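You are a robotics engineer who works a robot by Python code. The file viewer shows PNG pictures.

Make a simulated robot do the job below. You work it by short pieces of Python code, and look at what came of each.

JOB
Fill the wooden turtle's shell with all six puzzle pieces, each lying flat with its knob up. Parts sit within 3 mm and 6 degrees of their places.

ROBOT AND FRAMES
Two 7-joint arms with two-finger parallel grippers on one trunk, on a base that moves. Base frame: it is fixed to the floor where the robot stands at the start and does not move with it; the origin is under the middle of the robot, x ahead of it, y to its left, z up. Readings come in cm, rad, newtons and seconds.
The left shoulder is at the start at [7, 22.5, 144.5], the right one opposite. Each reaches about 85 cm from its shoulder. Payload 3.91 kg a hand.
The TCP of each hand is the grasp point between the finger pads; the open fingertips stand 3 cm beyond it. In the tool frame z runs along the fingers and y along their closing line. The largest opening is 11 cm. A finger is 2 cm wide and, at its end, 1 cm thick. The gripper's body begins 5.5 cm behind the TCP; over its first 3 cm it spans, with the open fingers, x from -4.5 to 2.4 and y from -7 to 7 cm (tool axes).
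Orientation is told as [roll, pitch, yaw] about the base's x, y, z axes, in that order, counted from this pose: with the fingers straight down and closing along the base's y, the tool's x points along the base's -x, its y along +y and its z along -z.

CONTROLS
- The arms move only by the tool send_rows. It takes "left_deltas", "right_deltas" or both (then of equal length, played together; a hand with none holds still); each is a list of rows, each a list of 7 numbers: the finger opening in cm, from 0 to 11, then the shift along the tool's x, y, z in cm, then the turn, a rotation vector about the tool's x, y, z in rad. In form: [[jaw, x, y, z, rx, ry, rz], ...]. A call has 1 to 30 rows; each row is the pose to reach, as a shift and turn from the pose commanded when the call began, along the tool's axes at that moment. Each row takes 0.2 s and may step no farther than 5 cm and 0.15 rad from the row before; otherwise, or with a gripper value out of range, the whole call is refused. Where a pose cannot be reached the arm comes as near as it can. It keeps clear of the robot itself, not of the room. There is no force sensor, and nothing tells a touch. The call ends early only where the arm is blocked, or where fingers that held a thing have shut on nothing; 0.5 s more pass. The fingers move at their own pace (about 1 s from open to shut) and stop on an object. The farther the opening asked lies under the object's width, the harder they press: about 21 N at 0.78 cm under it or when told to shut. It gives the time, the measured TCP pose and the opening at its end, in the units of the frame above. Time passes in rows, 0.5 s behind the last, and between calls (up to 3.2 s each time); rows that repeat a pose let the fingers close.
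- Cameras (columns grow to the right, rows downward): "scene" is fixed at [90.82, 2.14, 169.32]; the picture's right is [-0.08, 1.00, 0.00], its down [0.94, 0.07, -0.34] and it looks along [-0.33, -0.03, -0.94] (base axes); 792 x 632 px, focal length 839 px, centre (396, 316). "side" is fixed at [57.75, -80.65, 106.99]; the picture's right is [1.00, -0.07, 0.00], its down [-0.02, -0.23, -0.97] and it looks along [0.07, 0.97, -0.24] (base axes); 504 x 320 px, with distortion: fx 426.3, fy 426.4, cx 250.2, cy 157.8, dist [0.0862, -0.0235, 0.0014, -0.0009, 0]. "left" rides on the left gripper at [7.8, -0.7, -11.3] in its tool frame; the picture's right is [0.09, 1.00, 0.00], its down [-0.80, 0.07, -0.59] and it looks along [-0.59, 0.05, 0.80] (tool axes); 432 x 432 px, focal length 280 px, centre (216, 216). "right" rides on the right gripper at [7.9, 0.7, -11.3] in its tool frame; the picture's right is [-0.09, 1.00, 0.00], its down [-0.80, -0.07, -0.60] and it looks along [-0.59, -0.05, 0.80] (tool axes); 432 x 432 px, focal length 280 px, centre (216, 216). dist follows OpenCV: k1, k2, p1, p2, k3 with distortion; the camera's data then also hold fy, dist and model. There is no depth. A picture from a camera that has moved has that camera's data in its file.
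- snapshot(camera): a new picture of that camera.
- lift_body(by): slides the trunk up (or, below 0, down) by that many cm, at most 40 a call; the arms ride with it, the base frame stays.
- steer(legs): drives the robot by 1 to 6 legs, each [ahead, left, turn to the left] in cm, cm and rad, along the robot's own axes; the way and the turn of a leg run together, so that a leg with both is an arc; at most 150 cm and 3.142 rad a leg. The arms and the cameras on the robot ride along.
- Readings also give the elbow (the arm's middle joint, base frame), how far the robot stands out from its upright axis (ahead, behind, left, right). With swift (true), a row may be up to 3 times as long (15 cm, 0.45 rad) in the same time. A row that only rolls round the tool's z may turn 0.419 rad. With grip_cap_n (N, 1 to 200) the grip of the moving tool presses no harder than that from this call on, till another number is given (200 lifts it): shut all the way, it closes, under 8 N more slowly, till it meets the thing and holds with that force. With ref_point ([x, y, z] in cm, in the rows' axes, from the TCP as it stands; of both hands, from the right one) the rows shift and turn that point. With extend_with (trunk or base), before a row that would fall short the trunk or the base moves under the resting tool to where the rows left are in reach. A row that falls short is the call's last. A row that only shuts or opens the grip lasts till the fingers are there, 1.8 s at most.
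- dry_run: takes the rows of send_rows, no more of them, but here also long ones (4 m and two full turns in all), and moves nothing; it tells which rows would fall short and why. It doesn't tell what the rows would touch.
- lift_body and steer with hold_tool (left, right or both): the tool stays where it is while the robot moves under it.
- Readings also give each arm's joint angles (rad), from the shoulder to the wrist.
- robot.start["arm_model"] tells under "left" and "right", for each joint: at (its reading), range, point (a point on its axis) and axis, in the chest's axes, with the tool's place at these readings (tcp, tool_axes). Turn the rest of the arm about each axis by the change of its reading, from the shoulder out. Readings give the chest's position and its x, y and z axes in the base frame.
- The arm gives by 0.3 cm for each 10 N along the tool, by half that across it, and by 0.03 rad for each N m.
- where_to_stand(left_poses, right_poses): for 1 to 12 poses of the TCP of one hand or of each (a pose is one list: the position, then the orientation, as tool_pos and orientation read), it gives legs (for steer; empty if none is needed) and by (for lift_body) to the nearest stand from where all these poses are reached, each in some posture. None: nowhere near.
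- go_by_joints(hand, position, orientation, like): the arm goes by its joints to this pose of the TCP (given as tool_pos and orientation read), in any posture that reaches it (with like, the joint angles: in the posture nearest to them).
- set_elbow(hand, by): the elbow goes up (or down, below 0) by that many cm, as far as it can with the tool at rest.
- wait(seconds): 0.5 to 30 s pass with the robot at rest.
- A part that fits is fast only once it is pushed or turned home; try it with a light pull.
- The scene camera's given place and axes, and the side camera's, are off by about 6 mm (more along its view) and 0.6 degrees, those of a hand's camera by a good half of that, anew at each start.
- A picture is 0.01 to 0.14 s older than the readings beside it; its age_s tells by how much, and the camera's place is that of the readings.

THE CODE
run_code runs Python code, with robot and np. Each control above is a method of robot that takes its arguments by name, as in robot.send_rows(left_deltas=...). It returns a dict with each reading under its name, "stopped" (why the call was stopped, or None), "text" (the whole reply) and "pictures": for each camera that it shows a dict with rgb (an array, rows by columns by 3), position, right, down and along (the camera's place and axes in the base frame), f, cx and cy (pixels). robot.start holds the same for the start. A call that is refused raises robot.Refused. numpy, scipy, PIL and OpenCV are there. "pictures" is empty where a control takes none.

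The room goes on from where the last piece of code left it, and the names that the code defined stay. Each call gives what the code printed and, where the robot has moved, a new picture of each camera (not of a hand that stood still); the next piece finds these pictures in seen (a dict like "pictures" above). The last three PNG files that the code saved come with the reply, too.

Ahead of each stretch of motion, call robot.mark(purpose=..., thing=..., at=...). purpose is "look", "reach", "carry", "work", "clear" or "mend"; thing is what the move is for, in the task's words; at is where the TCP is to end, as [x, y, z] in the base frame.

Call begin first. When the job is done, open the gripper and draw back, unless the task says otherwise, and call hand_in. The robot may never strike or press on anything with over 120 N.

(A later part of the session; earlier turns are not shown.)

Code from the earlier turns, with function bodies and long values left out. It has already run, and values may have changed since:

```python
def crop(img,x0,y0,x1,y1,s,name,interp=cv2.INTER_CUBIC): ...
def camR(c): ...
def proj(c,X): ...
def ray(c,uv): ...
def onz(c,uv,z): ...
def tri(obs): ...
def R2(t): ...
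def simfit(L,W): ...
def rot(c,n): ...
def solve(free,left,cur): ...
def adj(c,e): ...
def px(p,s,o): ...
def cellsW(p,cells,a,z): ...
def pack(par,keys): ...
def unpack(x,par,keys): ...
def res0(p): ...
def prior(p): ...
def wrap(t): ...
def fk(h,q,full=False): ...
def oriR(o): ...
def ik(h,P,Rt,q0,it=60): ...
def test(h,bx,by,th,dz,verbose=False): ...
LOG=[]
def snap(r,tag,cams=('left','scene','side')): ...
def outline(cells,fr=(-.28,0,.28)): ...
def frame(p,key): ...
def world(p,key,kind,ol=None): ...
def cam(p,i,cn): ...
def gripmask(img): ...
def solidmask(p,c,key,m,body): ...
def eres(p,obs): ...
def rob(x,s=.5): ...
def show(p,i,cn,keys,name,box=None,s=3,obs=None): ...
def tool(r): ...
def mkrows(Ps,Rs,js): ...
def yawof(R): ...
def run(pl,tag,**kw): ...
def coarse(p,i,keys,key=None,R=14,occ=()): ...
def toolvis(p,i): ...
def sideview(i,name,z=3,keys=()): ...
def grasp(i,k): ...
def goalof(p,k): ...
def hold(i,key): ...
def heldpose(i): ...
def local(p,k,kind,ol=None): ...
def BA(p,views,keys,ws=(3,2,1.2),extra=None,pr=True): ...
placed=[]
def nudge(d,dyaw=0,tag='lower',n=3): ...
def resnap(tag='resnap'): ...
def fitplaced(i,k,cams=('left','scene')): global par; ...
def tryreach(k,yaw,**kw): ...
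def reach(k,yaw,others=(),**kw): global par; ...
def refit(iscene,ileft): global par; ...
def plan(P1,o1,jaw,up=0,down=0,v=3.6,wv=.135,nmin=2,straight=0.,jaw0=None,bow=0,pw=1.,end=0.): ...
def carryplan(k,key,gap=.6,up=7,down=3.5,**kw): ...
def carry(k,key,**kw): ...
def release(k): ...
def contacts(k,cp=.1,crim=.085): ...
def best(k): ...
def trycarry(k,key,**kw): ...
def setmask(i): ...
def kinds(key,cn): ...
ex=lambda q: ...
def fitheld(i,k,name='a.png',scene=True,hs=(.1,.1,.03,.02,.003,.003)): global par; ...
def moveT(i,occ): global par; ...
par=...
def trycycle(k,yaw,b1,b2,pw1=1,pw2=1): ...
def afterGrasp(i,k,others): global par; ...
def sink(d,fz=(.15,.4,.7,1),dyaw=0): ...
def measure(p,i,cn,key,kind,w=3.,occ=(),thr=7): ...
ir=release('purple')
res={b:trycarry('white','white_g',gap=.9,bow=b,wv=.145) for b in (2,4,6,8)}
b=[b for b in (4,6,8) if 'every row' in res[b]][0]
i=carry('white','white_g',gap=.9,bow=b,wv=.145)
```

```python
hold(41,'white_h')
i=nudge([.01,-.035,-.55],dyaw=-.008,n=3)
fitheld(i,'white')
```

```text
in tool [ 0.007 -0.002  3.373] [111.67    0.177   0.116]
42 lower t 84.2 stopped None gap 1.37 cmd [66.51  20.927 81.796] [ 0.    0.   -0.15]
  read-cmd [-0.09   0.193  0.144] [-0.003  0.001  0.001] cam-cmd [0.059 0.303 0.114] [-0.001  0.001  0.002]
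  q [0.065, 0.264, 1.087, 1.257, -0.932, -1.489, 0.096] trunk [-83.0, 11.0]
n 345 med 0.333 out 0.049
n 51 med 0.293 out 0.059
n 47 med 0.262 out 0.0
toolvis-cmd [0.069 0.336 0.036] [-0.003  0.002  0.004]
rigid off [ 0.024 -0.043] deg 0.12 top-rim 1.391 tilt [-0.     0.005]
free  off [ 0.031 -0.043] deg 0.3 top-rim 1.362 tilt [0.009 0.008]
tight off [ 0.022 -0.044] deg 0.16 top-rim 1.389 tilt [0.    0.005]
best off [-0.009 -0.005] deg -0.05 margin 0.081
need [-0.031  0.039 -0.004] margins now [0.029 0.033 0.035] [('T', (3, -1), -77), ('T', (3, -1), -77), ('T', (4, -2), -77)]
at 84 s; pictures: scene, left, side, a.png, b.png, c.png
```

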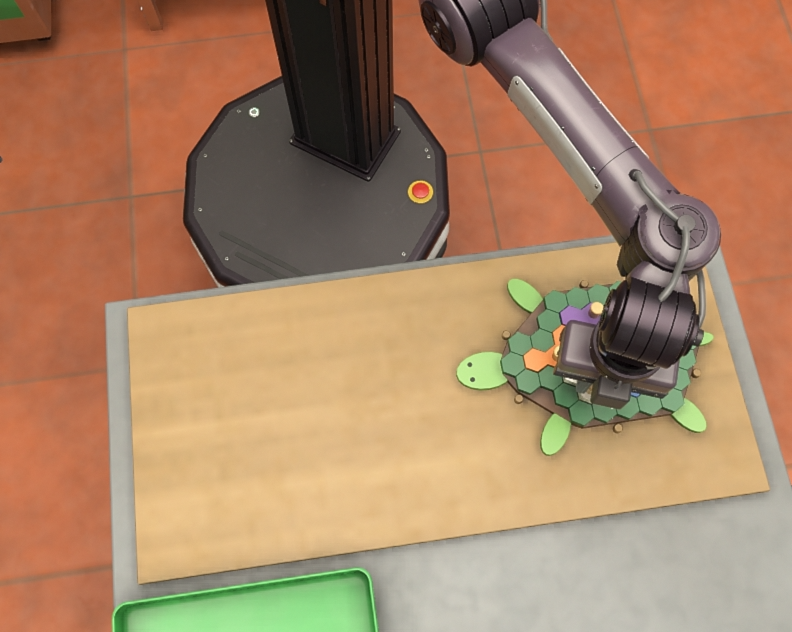

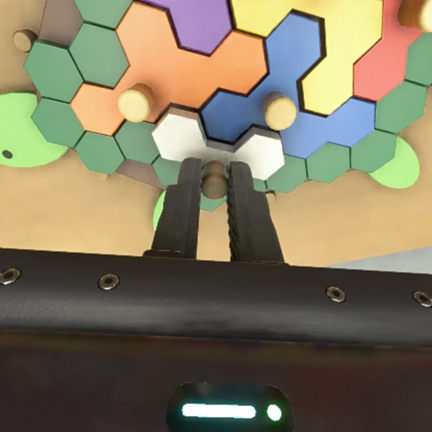

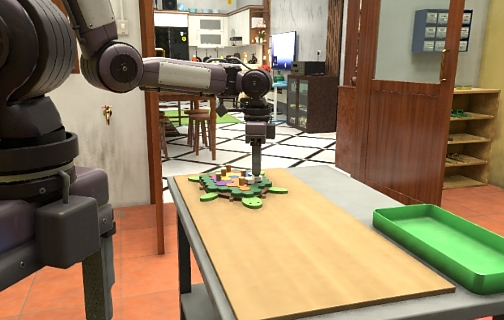

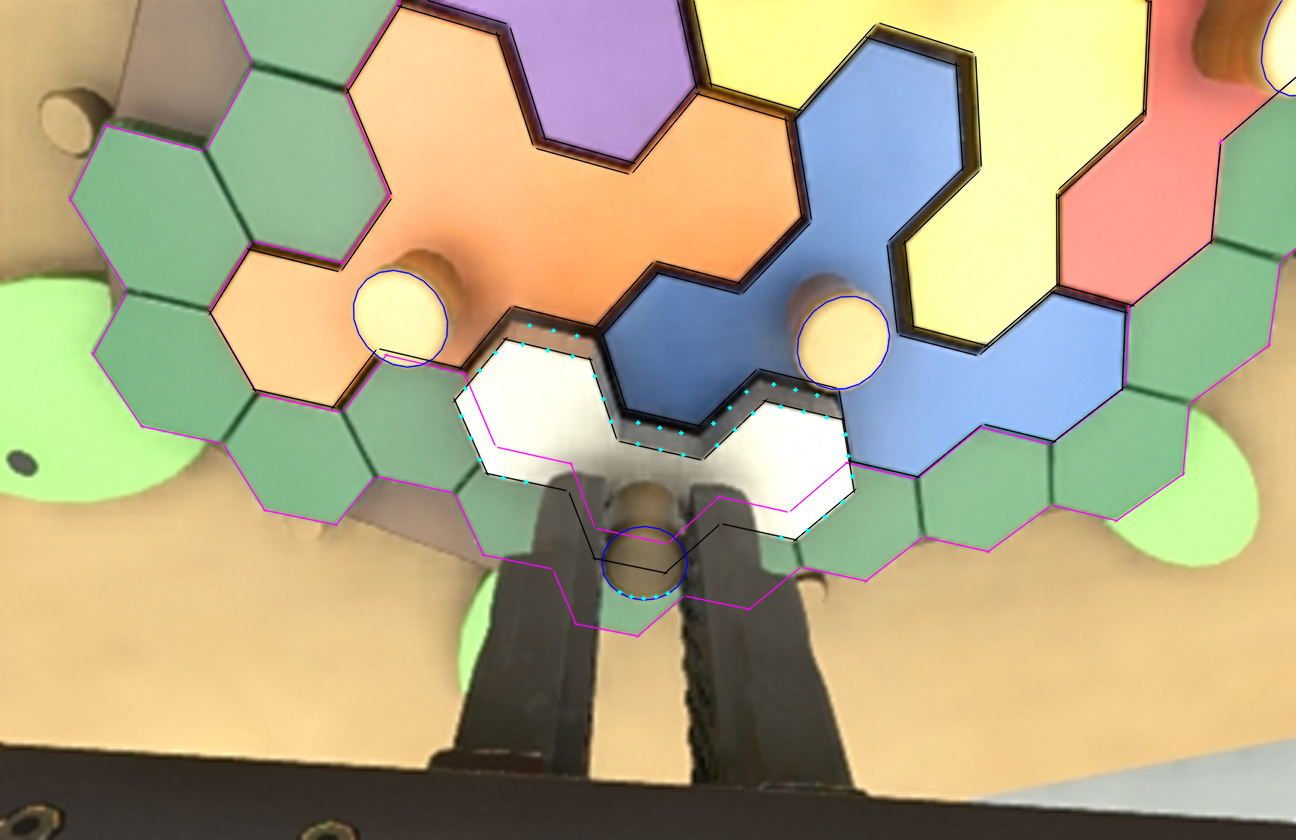

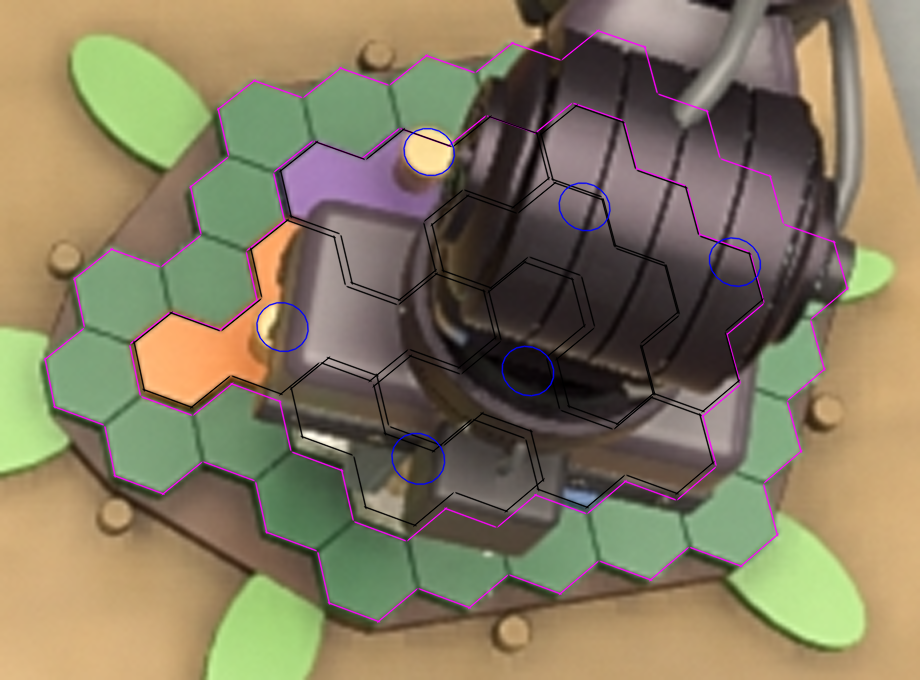

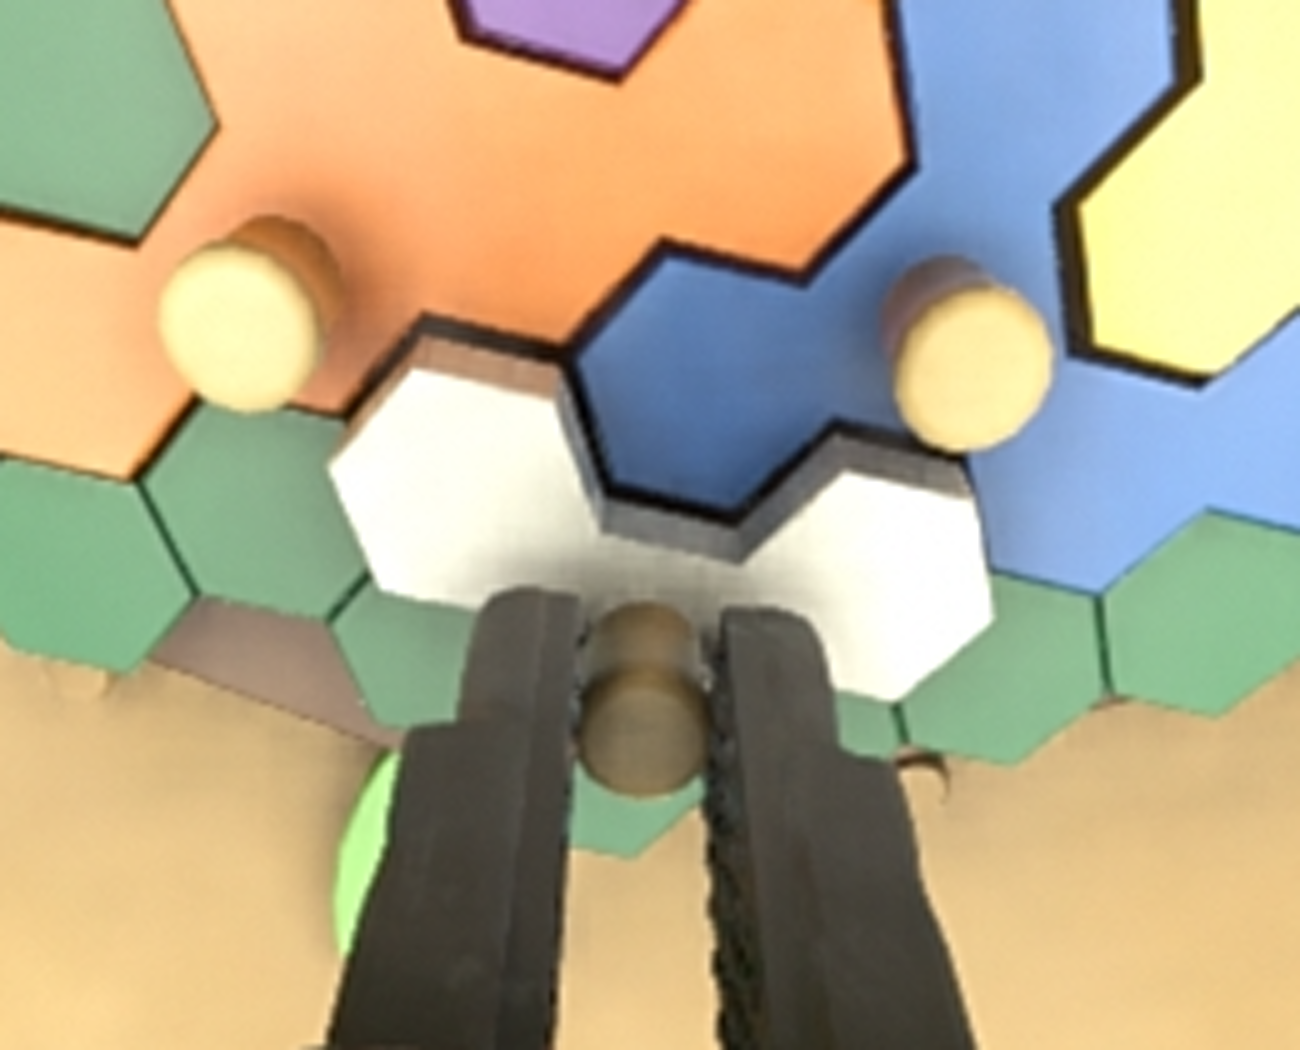

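```python
i=sink([-.03,.03,-1.12],dyaw=-.002)
fitheld(i,'white')
```

```text
43 lower t 85.4 stopped None gap 1.37 cmd [66.48  20.957 80.676] [ 0.     0.    -0.152]
  read-cmd [0.1   0.213 0.074] [-0.003  0.001  0.003] cam-cmd [0.193 0.309 0.025] [-0.003 -0.     0.005]
  q [0.044, 0.283, 1.051, 1.22, -0.901, -1.44, 0.096] trunk [-83.0, 11.0]
n 317 med 0.359 out 0.047
n 47 med 0.359 out 0.234
n 47 med 0.37 out 0.255
toolvis-cmd [0.126 0.371 0.022] [-0.003  0.001  0.006]
rigid off [0.056 0.023] deg 0.14 top-rim 0.257 tilt [0.    0.004]
free  off [0.099 0.008] deg 0.06 top-rim 0.297 tilt [-0.006 -0.061]
tight off [0.069 0.018] deg 0.02 top-rim 0.253 tilt [0.001 0.002]
best off [-0.009 -0.005] deg -0.05 margin 0.081
need [-0.079 -0.023 -0.001] margins now [0.022 0.022 0.023] [('T', (4, -2), 43), ('T', (4, -2), 43), ('T', (5, -2), 43)]
at 85 s; pictures: scene, left, side, a.png, b.png, c.png
```

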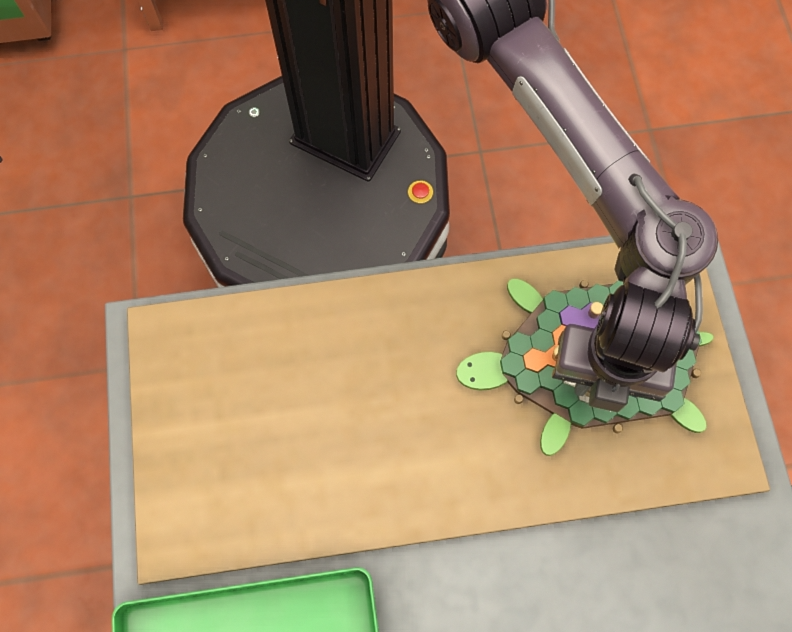

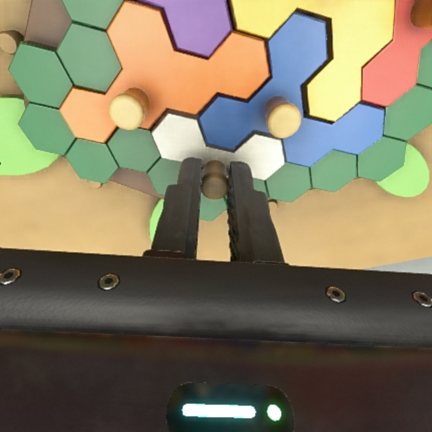

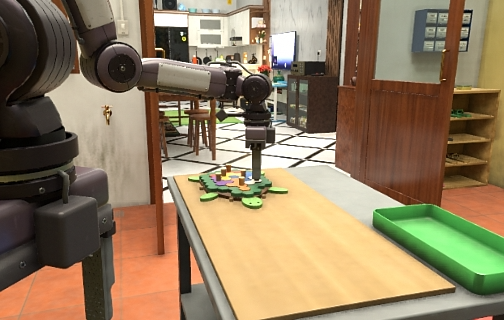

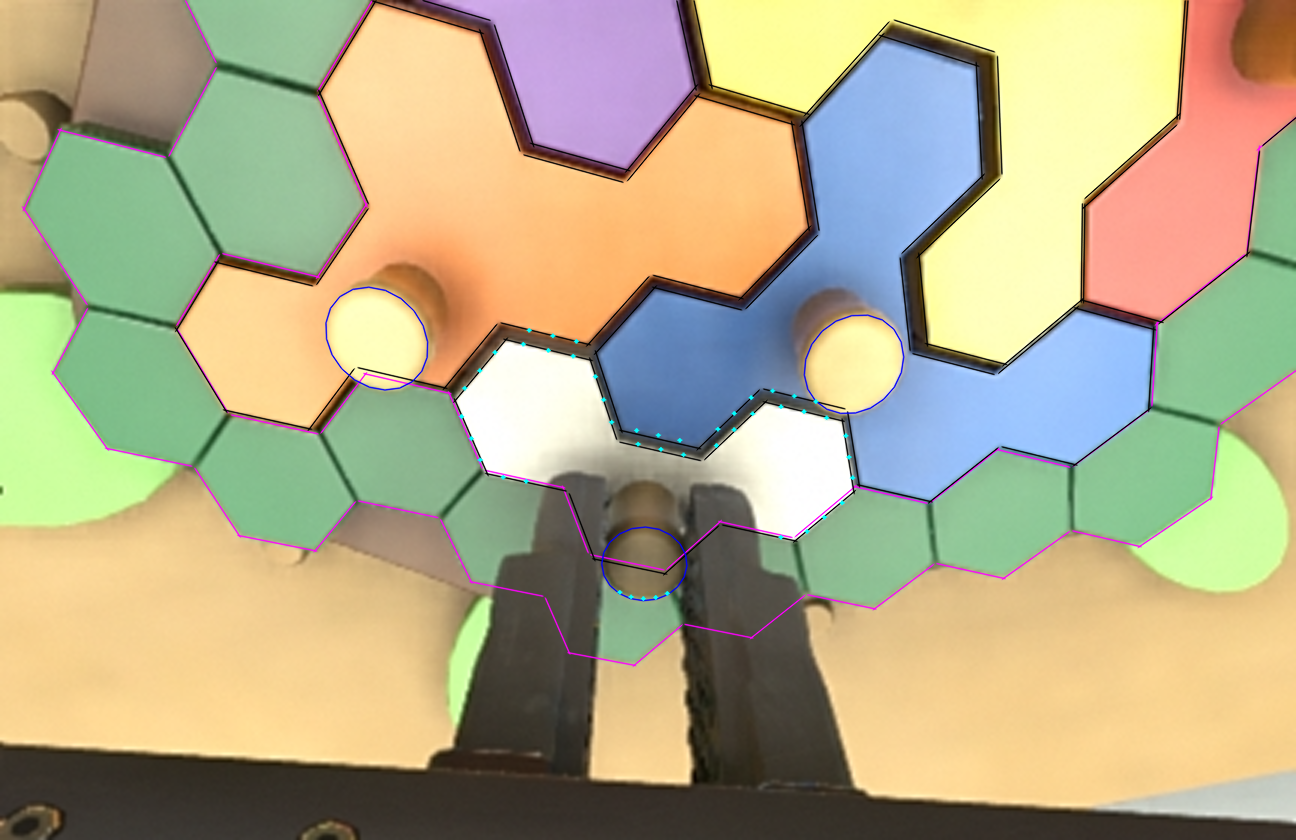

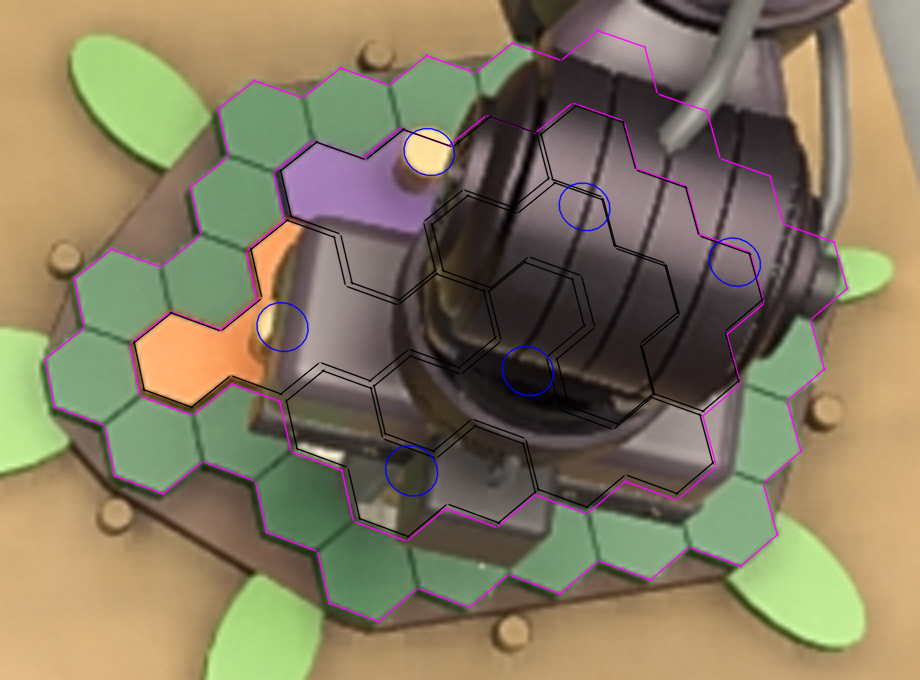

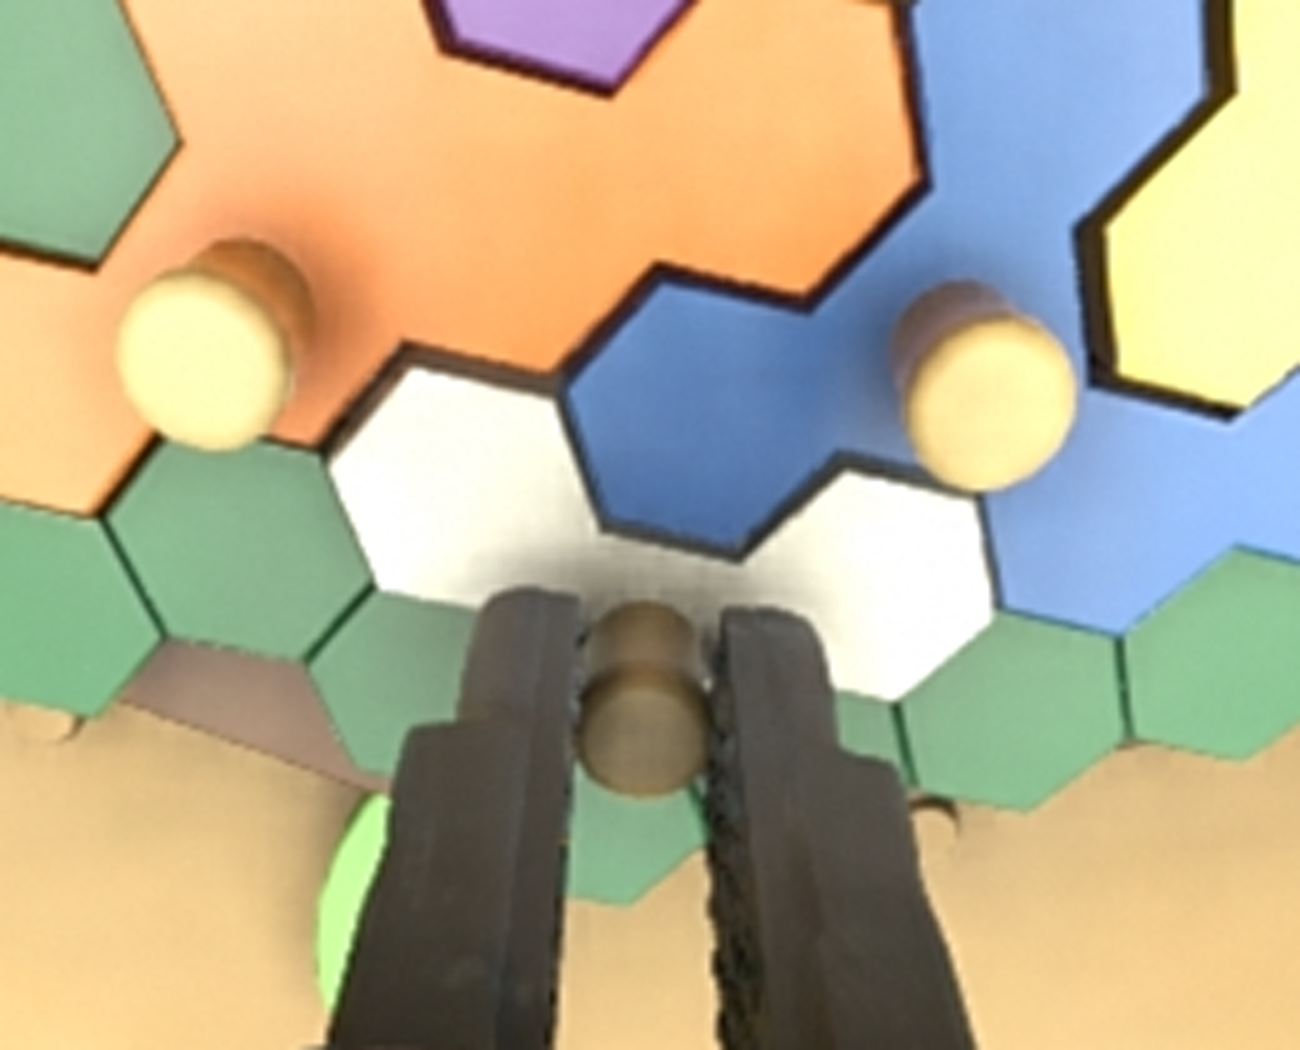

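```python
ir=release('white')
for tgt,yaw in (([62,6,92],.6),([64,5,91],.6),([66,4,90],.8)):
    pl=plan(tgt,[0,0,yaw],8.,up=5,down=0,straight=3.,v=4.)
    pl=(pl[0],pl[1],[2.8 if p[2]<84.5 else 8. for p in pl[0]])
    t=robot.dry_run(left_deltas=mkrows(*pl))['text'];print(tgt,t[:120])
    if t=='every row is in reach': break
robot.mark(purpose='clear',thing='white puzzle piece',at=tgt)
i=run(pl,'draw back')
coarse(par,i,['T']+placed)
refit(i,i)
h0={k:par[k].copy() for k in placed}
p1,obs=BA(par,[(i,'scene',['T']+placed,()),(i,'left',['T']+placed,()),(ir,'left',['T']+placed,())],['T','n%d'%i,'n%d'%ir]+placed,ws=(1.5,1),extra=lambda q:np.concatenate([(q[k][3:]-h0[k][3:])/[.5,.1,.1] for k in placed]),pr=False)
for k in placed:
    g=goalof(p1,k[:-2]);h=p1[k];print(k,'off mm',round(10*np.linalg.norm(h[:2]-g[:2]),1),'turn deg',np.degrees(wrap(h[2]-g[2])).round(2),'top over rim mm',(10*(h[3]-p1['zr'][0])).round(1),'tilt deg',np.degrees(np.linalg.norm(h[4:])).round(1))
print('turtle moved',p1['T']-par['T_0'])
crop(LOG[i]['scene']['rgb'],440,240,730,470,4,'a.png');crop(LOG[i]['side']['rgb'],180,150,300,215,9,'b.png');show(p1,i,'left',['T']+placed,'c.png')
```

```text
44 release white t 86.1 stopped None gap 2.82 cmd [66.48  20.957 80.676] [ 0.     0.    -0.152]
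  read-cmd [0.05  0.203 0.074] [-0.003  0.001  0.003] cam-cmd [ 0.138  0.275 -0.006] [-0.003  0.001  0.005]
  q [0.044, 0.281, 1.051, 1.222, -0.901, -1.44, 0.096] trunk [-83.0, 11.0]
n 310 med 0.374 out 0.052
n 48 med 0.289 out 0.042
off [-0.02  -0.043] deg 0.05 top-rim 0.138 tilt [0.006 0.024]
[62, 6, 92] left hand would fall short: row 7, 8, 9, 10, 11 (row 7: the arm would meet the robot's body; short by 2.6 cm and 0.122 r
[64, 5, 91] left hand would fall short: row 7, 8, 9, 10, 11 (row 7: the arm would meet the robot's body; short by 2.5 cm and 0.105 r
[66, 4, 90] every row is in reach
45 draw back t 90.9 stopped None gap 7.99 cmd [66.  4. 90.] [0.  0.  0.8]
  read-cmd [-0.08  0.14  0.02] [0.003 0.002 0.   ] cam-cmd [-0.014  0.222  0.145] [0.003 0.001 0.002]
  q [0.03, 1.22, -0.305, 1.71, -1.349, -0.384, 2.944] trunk [-83.0, 11.0]
n 691 med 0.188 out 0.035
 scene only red_p [0.024 0.027] 0.1
 scene only yellow_p [-0.015  0.137] -0.06
 scene only blue_p [ 0.02  -0.015] 0.53
 scene only orange_p [-0.052 -0.035] -0.06
 scene only purple_p [-0.044  0.04 ] -0.32
 scene only white_p [-0.021 -0.044] 0.05
n 995 med 0.195 out 0.036
T [63.931 12.683  1.801] n [ 0.083  0.026  0.168  0.    -0.001 -0.003]
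red_p [0.034 0.029] 0.36 [0.209]
yellow_p [-0.003  0.132] 0.0 [0.193]
blue_p [ 0.028 -0.022] 0.62 [0.189]
orange_p [-0.039 -0.038] -0.15 [0.203]
purple_p [-0.04  0.04] 0.14 [0.187]
white_p [-0.013 -0.045] 0.05 [0.202]
n 1386 med 0.222 out 0.043
red_p off mm 0.4 turn deg 0.45 top over rim mm 1.9 tilt deg 0.6
yellow_p off mm 1.4 turn deg 0.22 top over rim mm 1.5 tilt deg 0.5
blue_p off mm 0.1 turn deg 0.22 top over rim mm 1.3 tilt deg 0.3
orange_p off mm 0.3 turn deg -0.02 top over rim mm 1.7 tilt deg 0.3
purple_p off mm 0.6 turn deg 0.09 top over rim mm 1.6 tilt deg 0.4
white_p off mm 0.3 turn deg 0.05 top over rim mm 1.6 tilt deg 0.2
turtle moved [0.034 0.058 0.009]
at 91 s; pictures: scene, left, side, a.png, b.png, c.png
```

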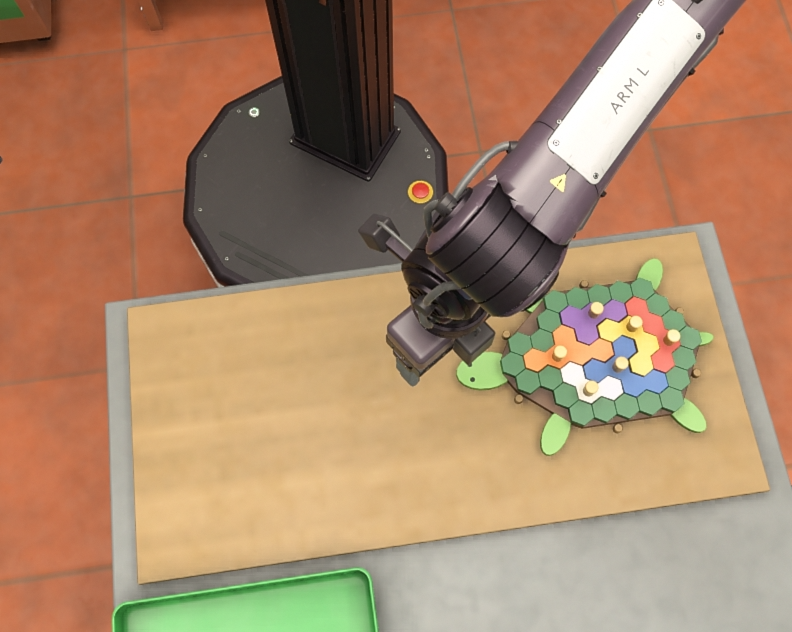

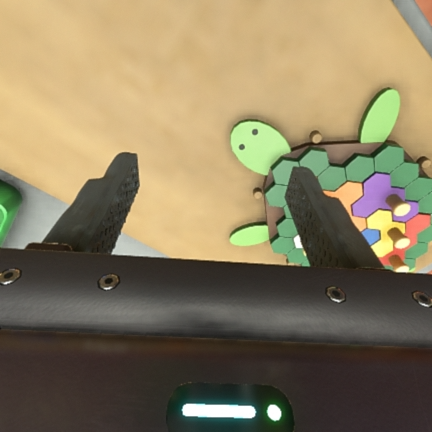

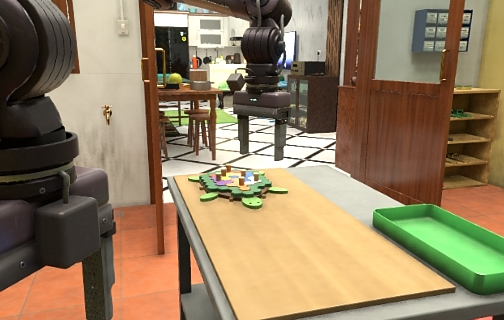

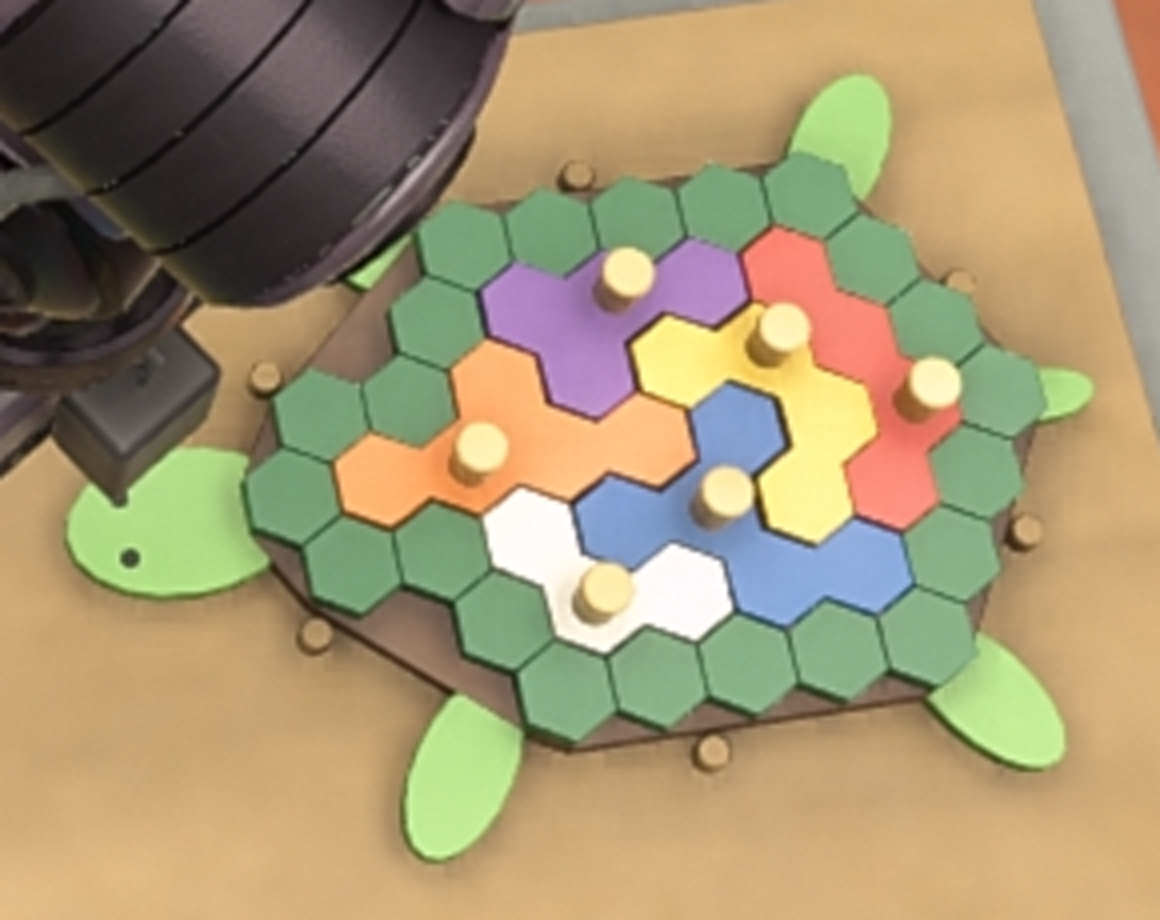

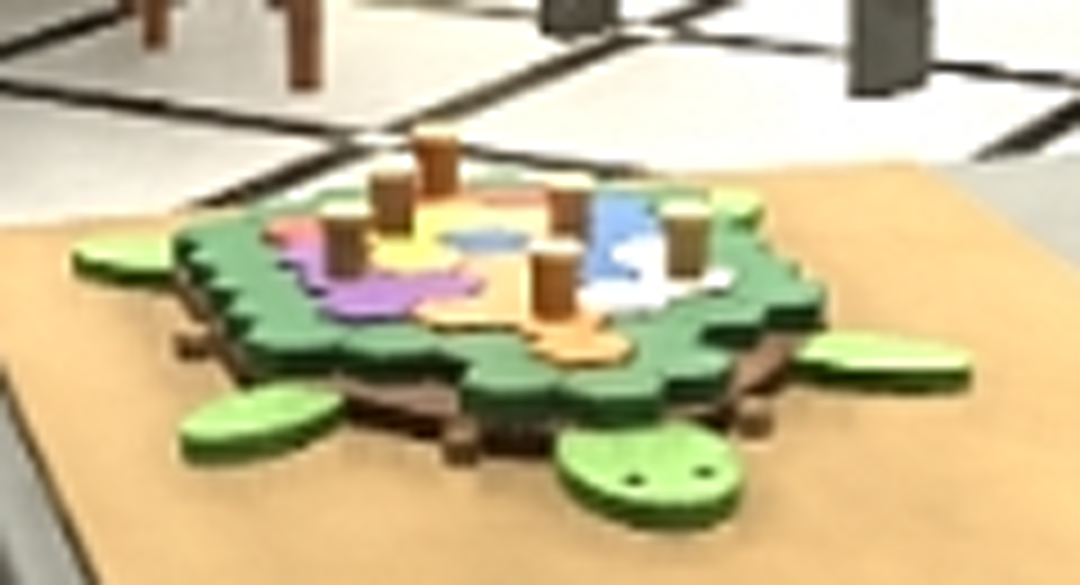

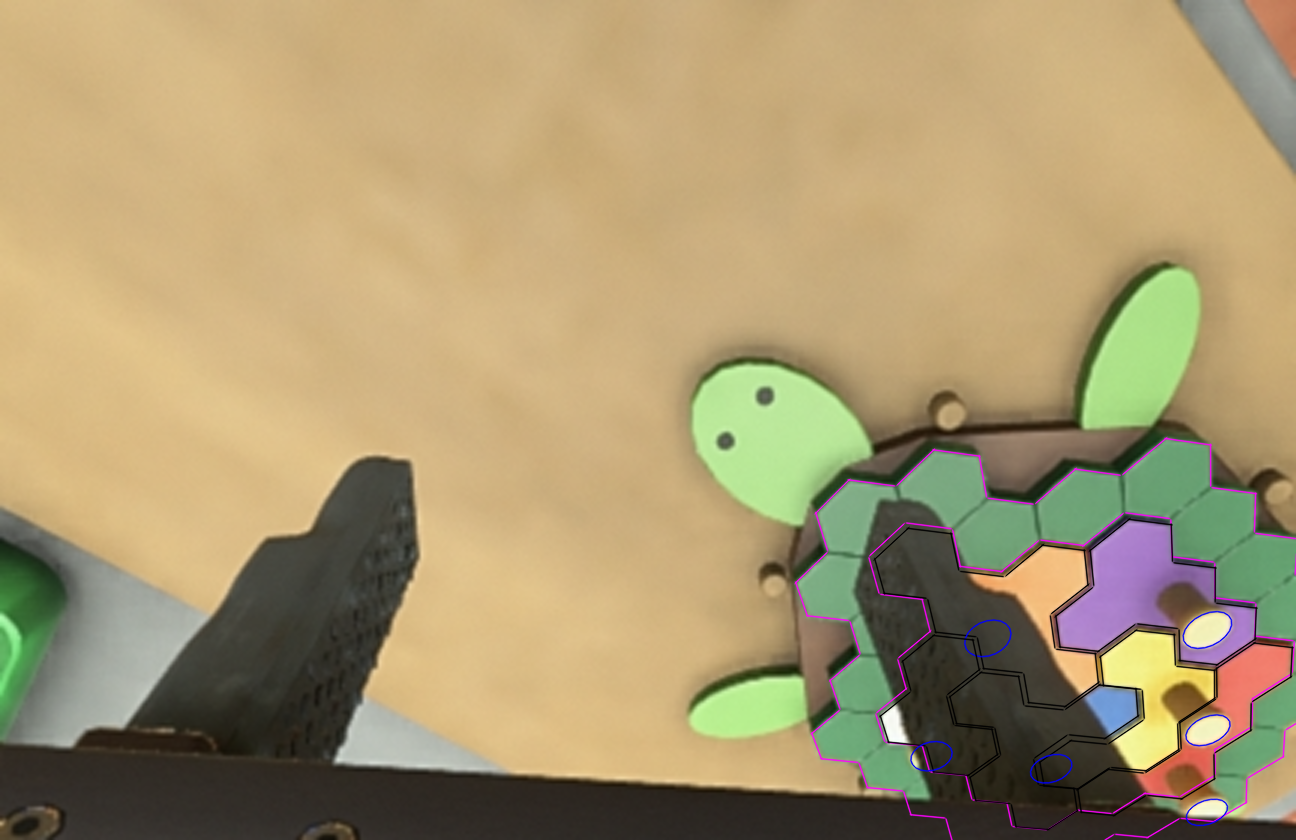

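Request:
hand_in()

```text
Handed in.
```

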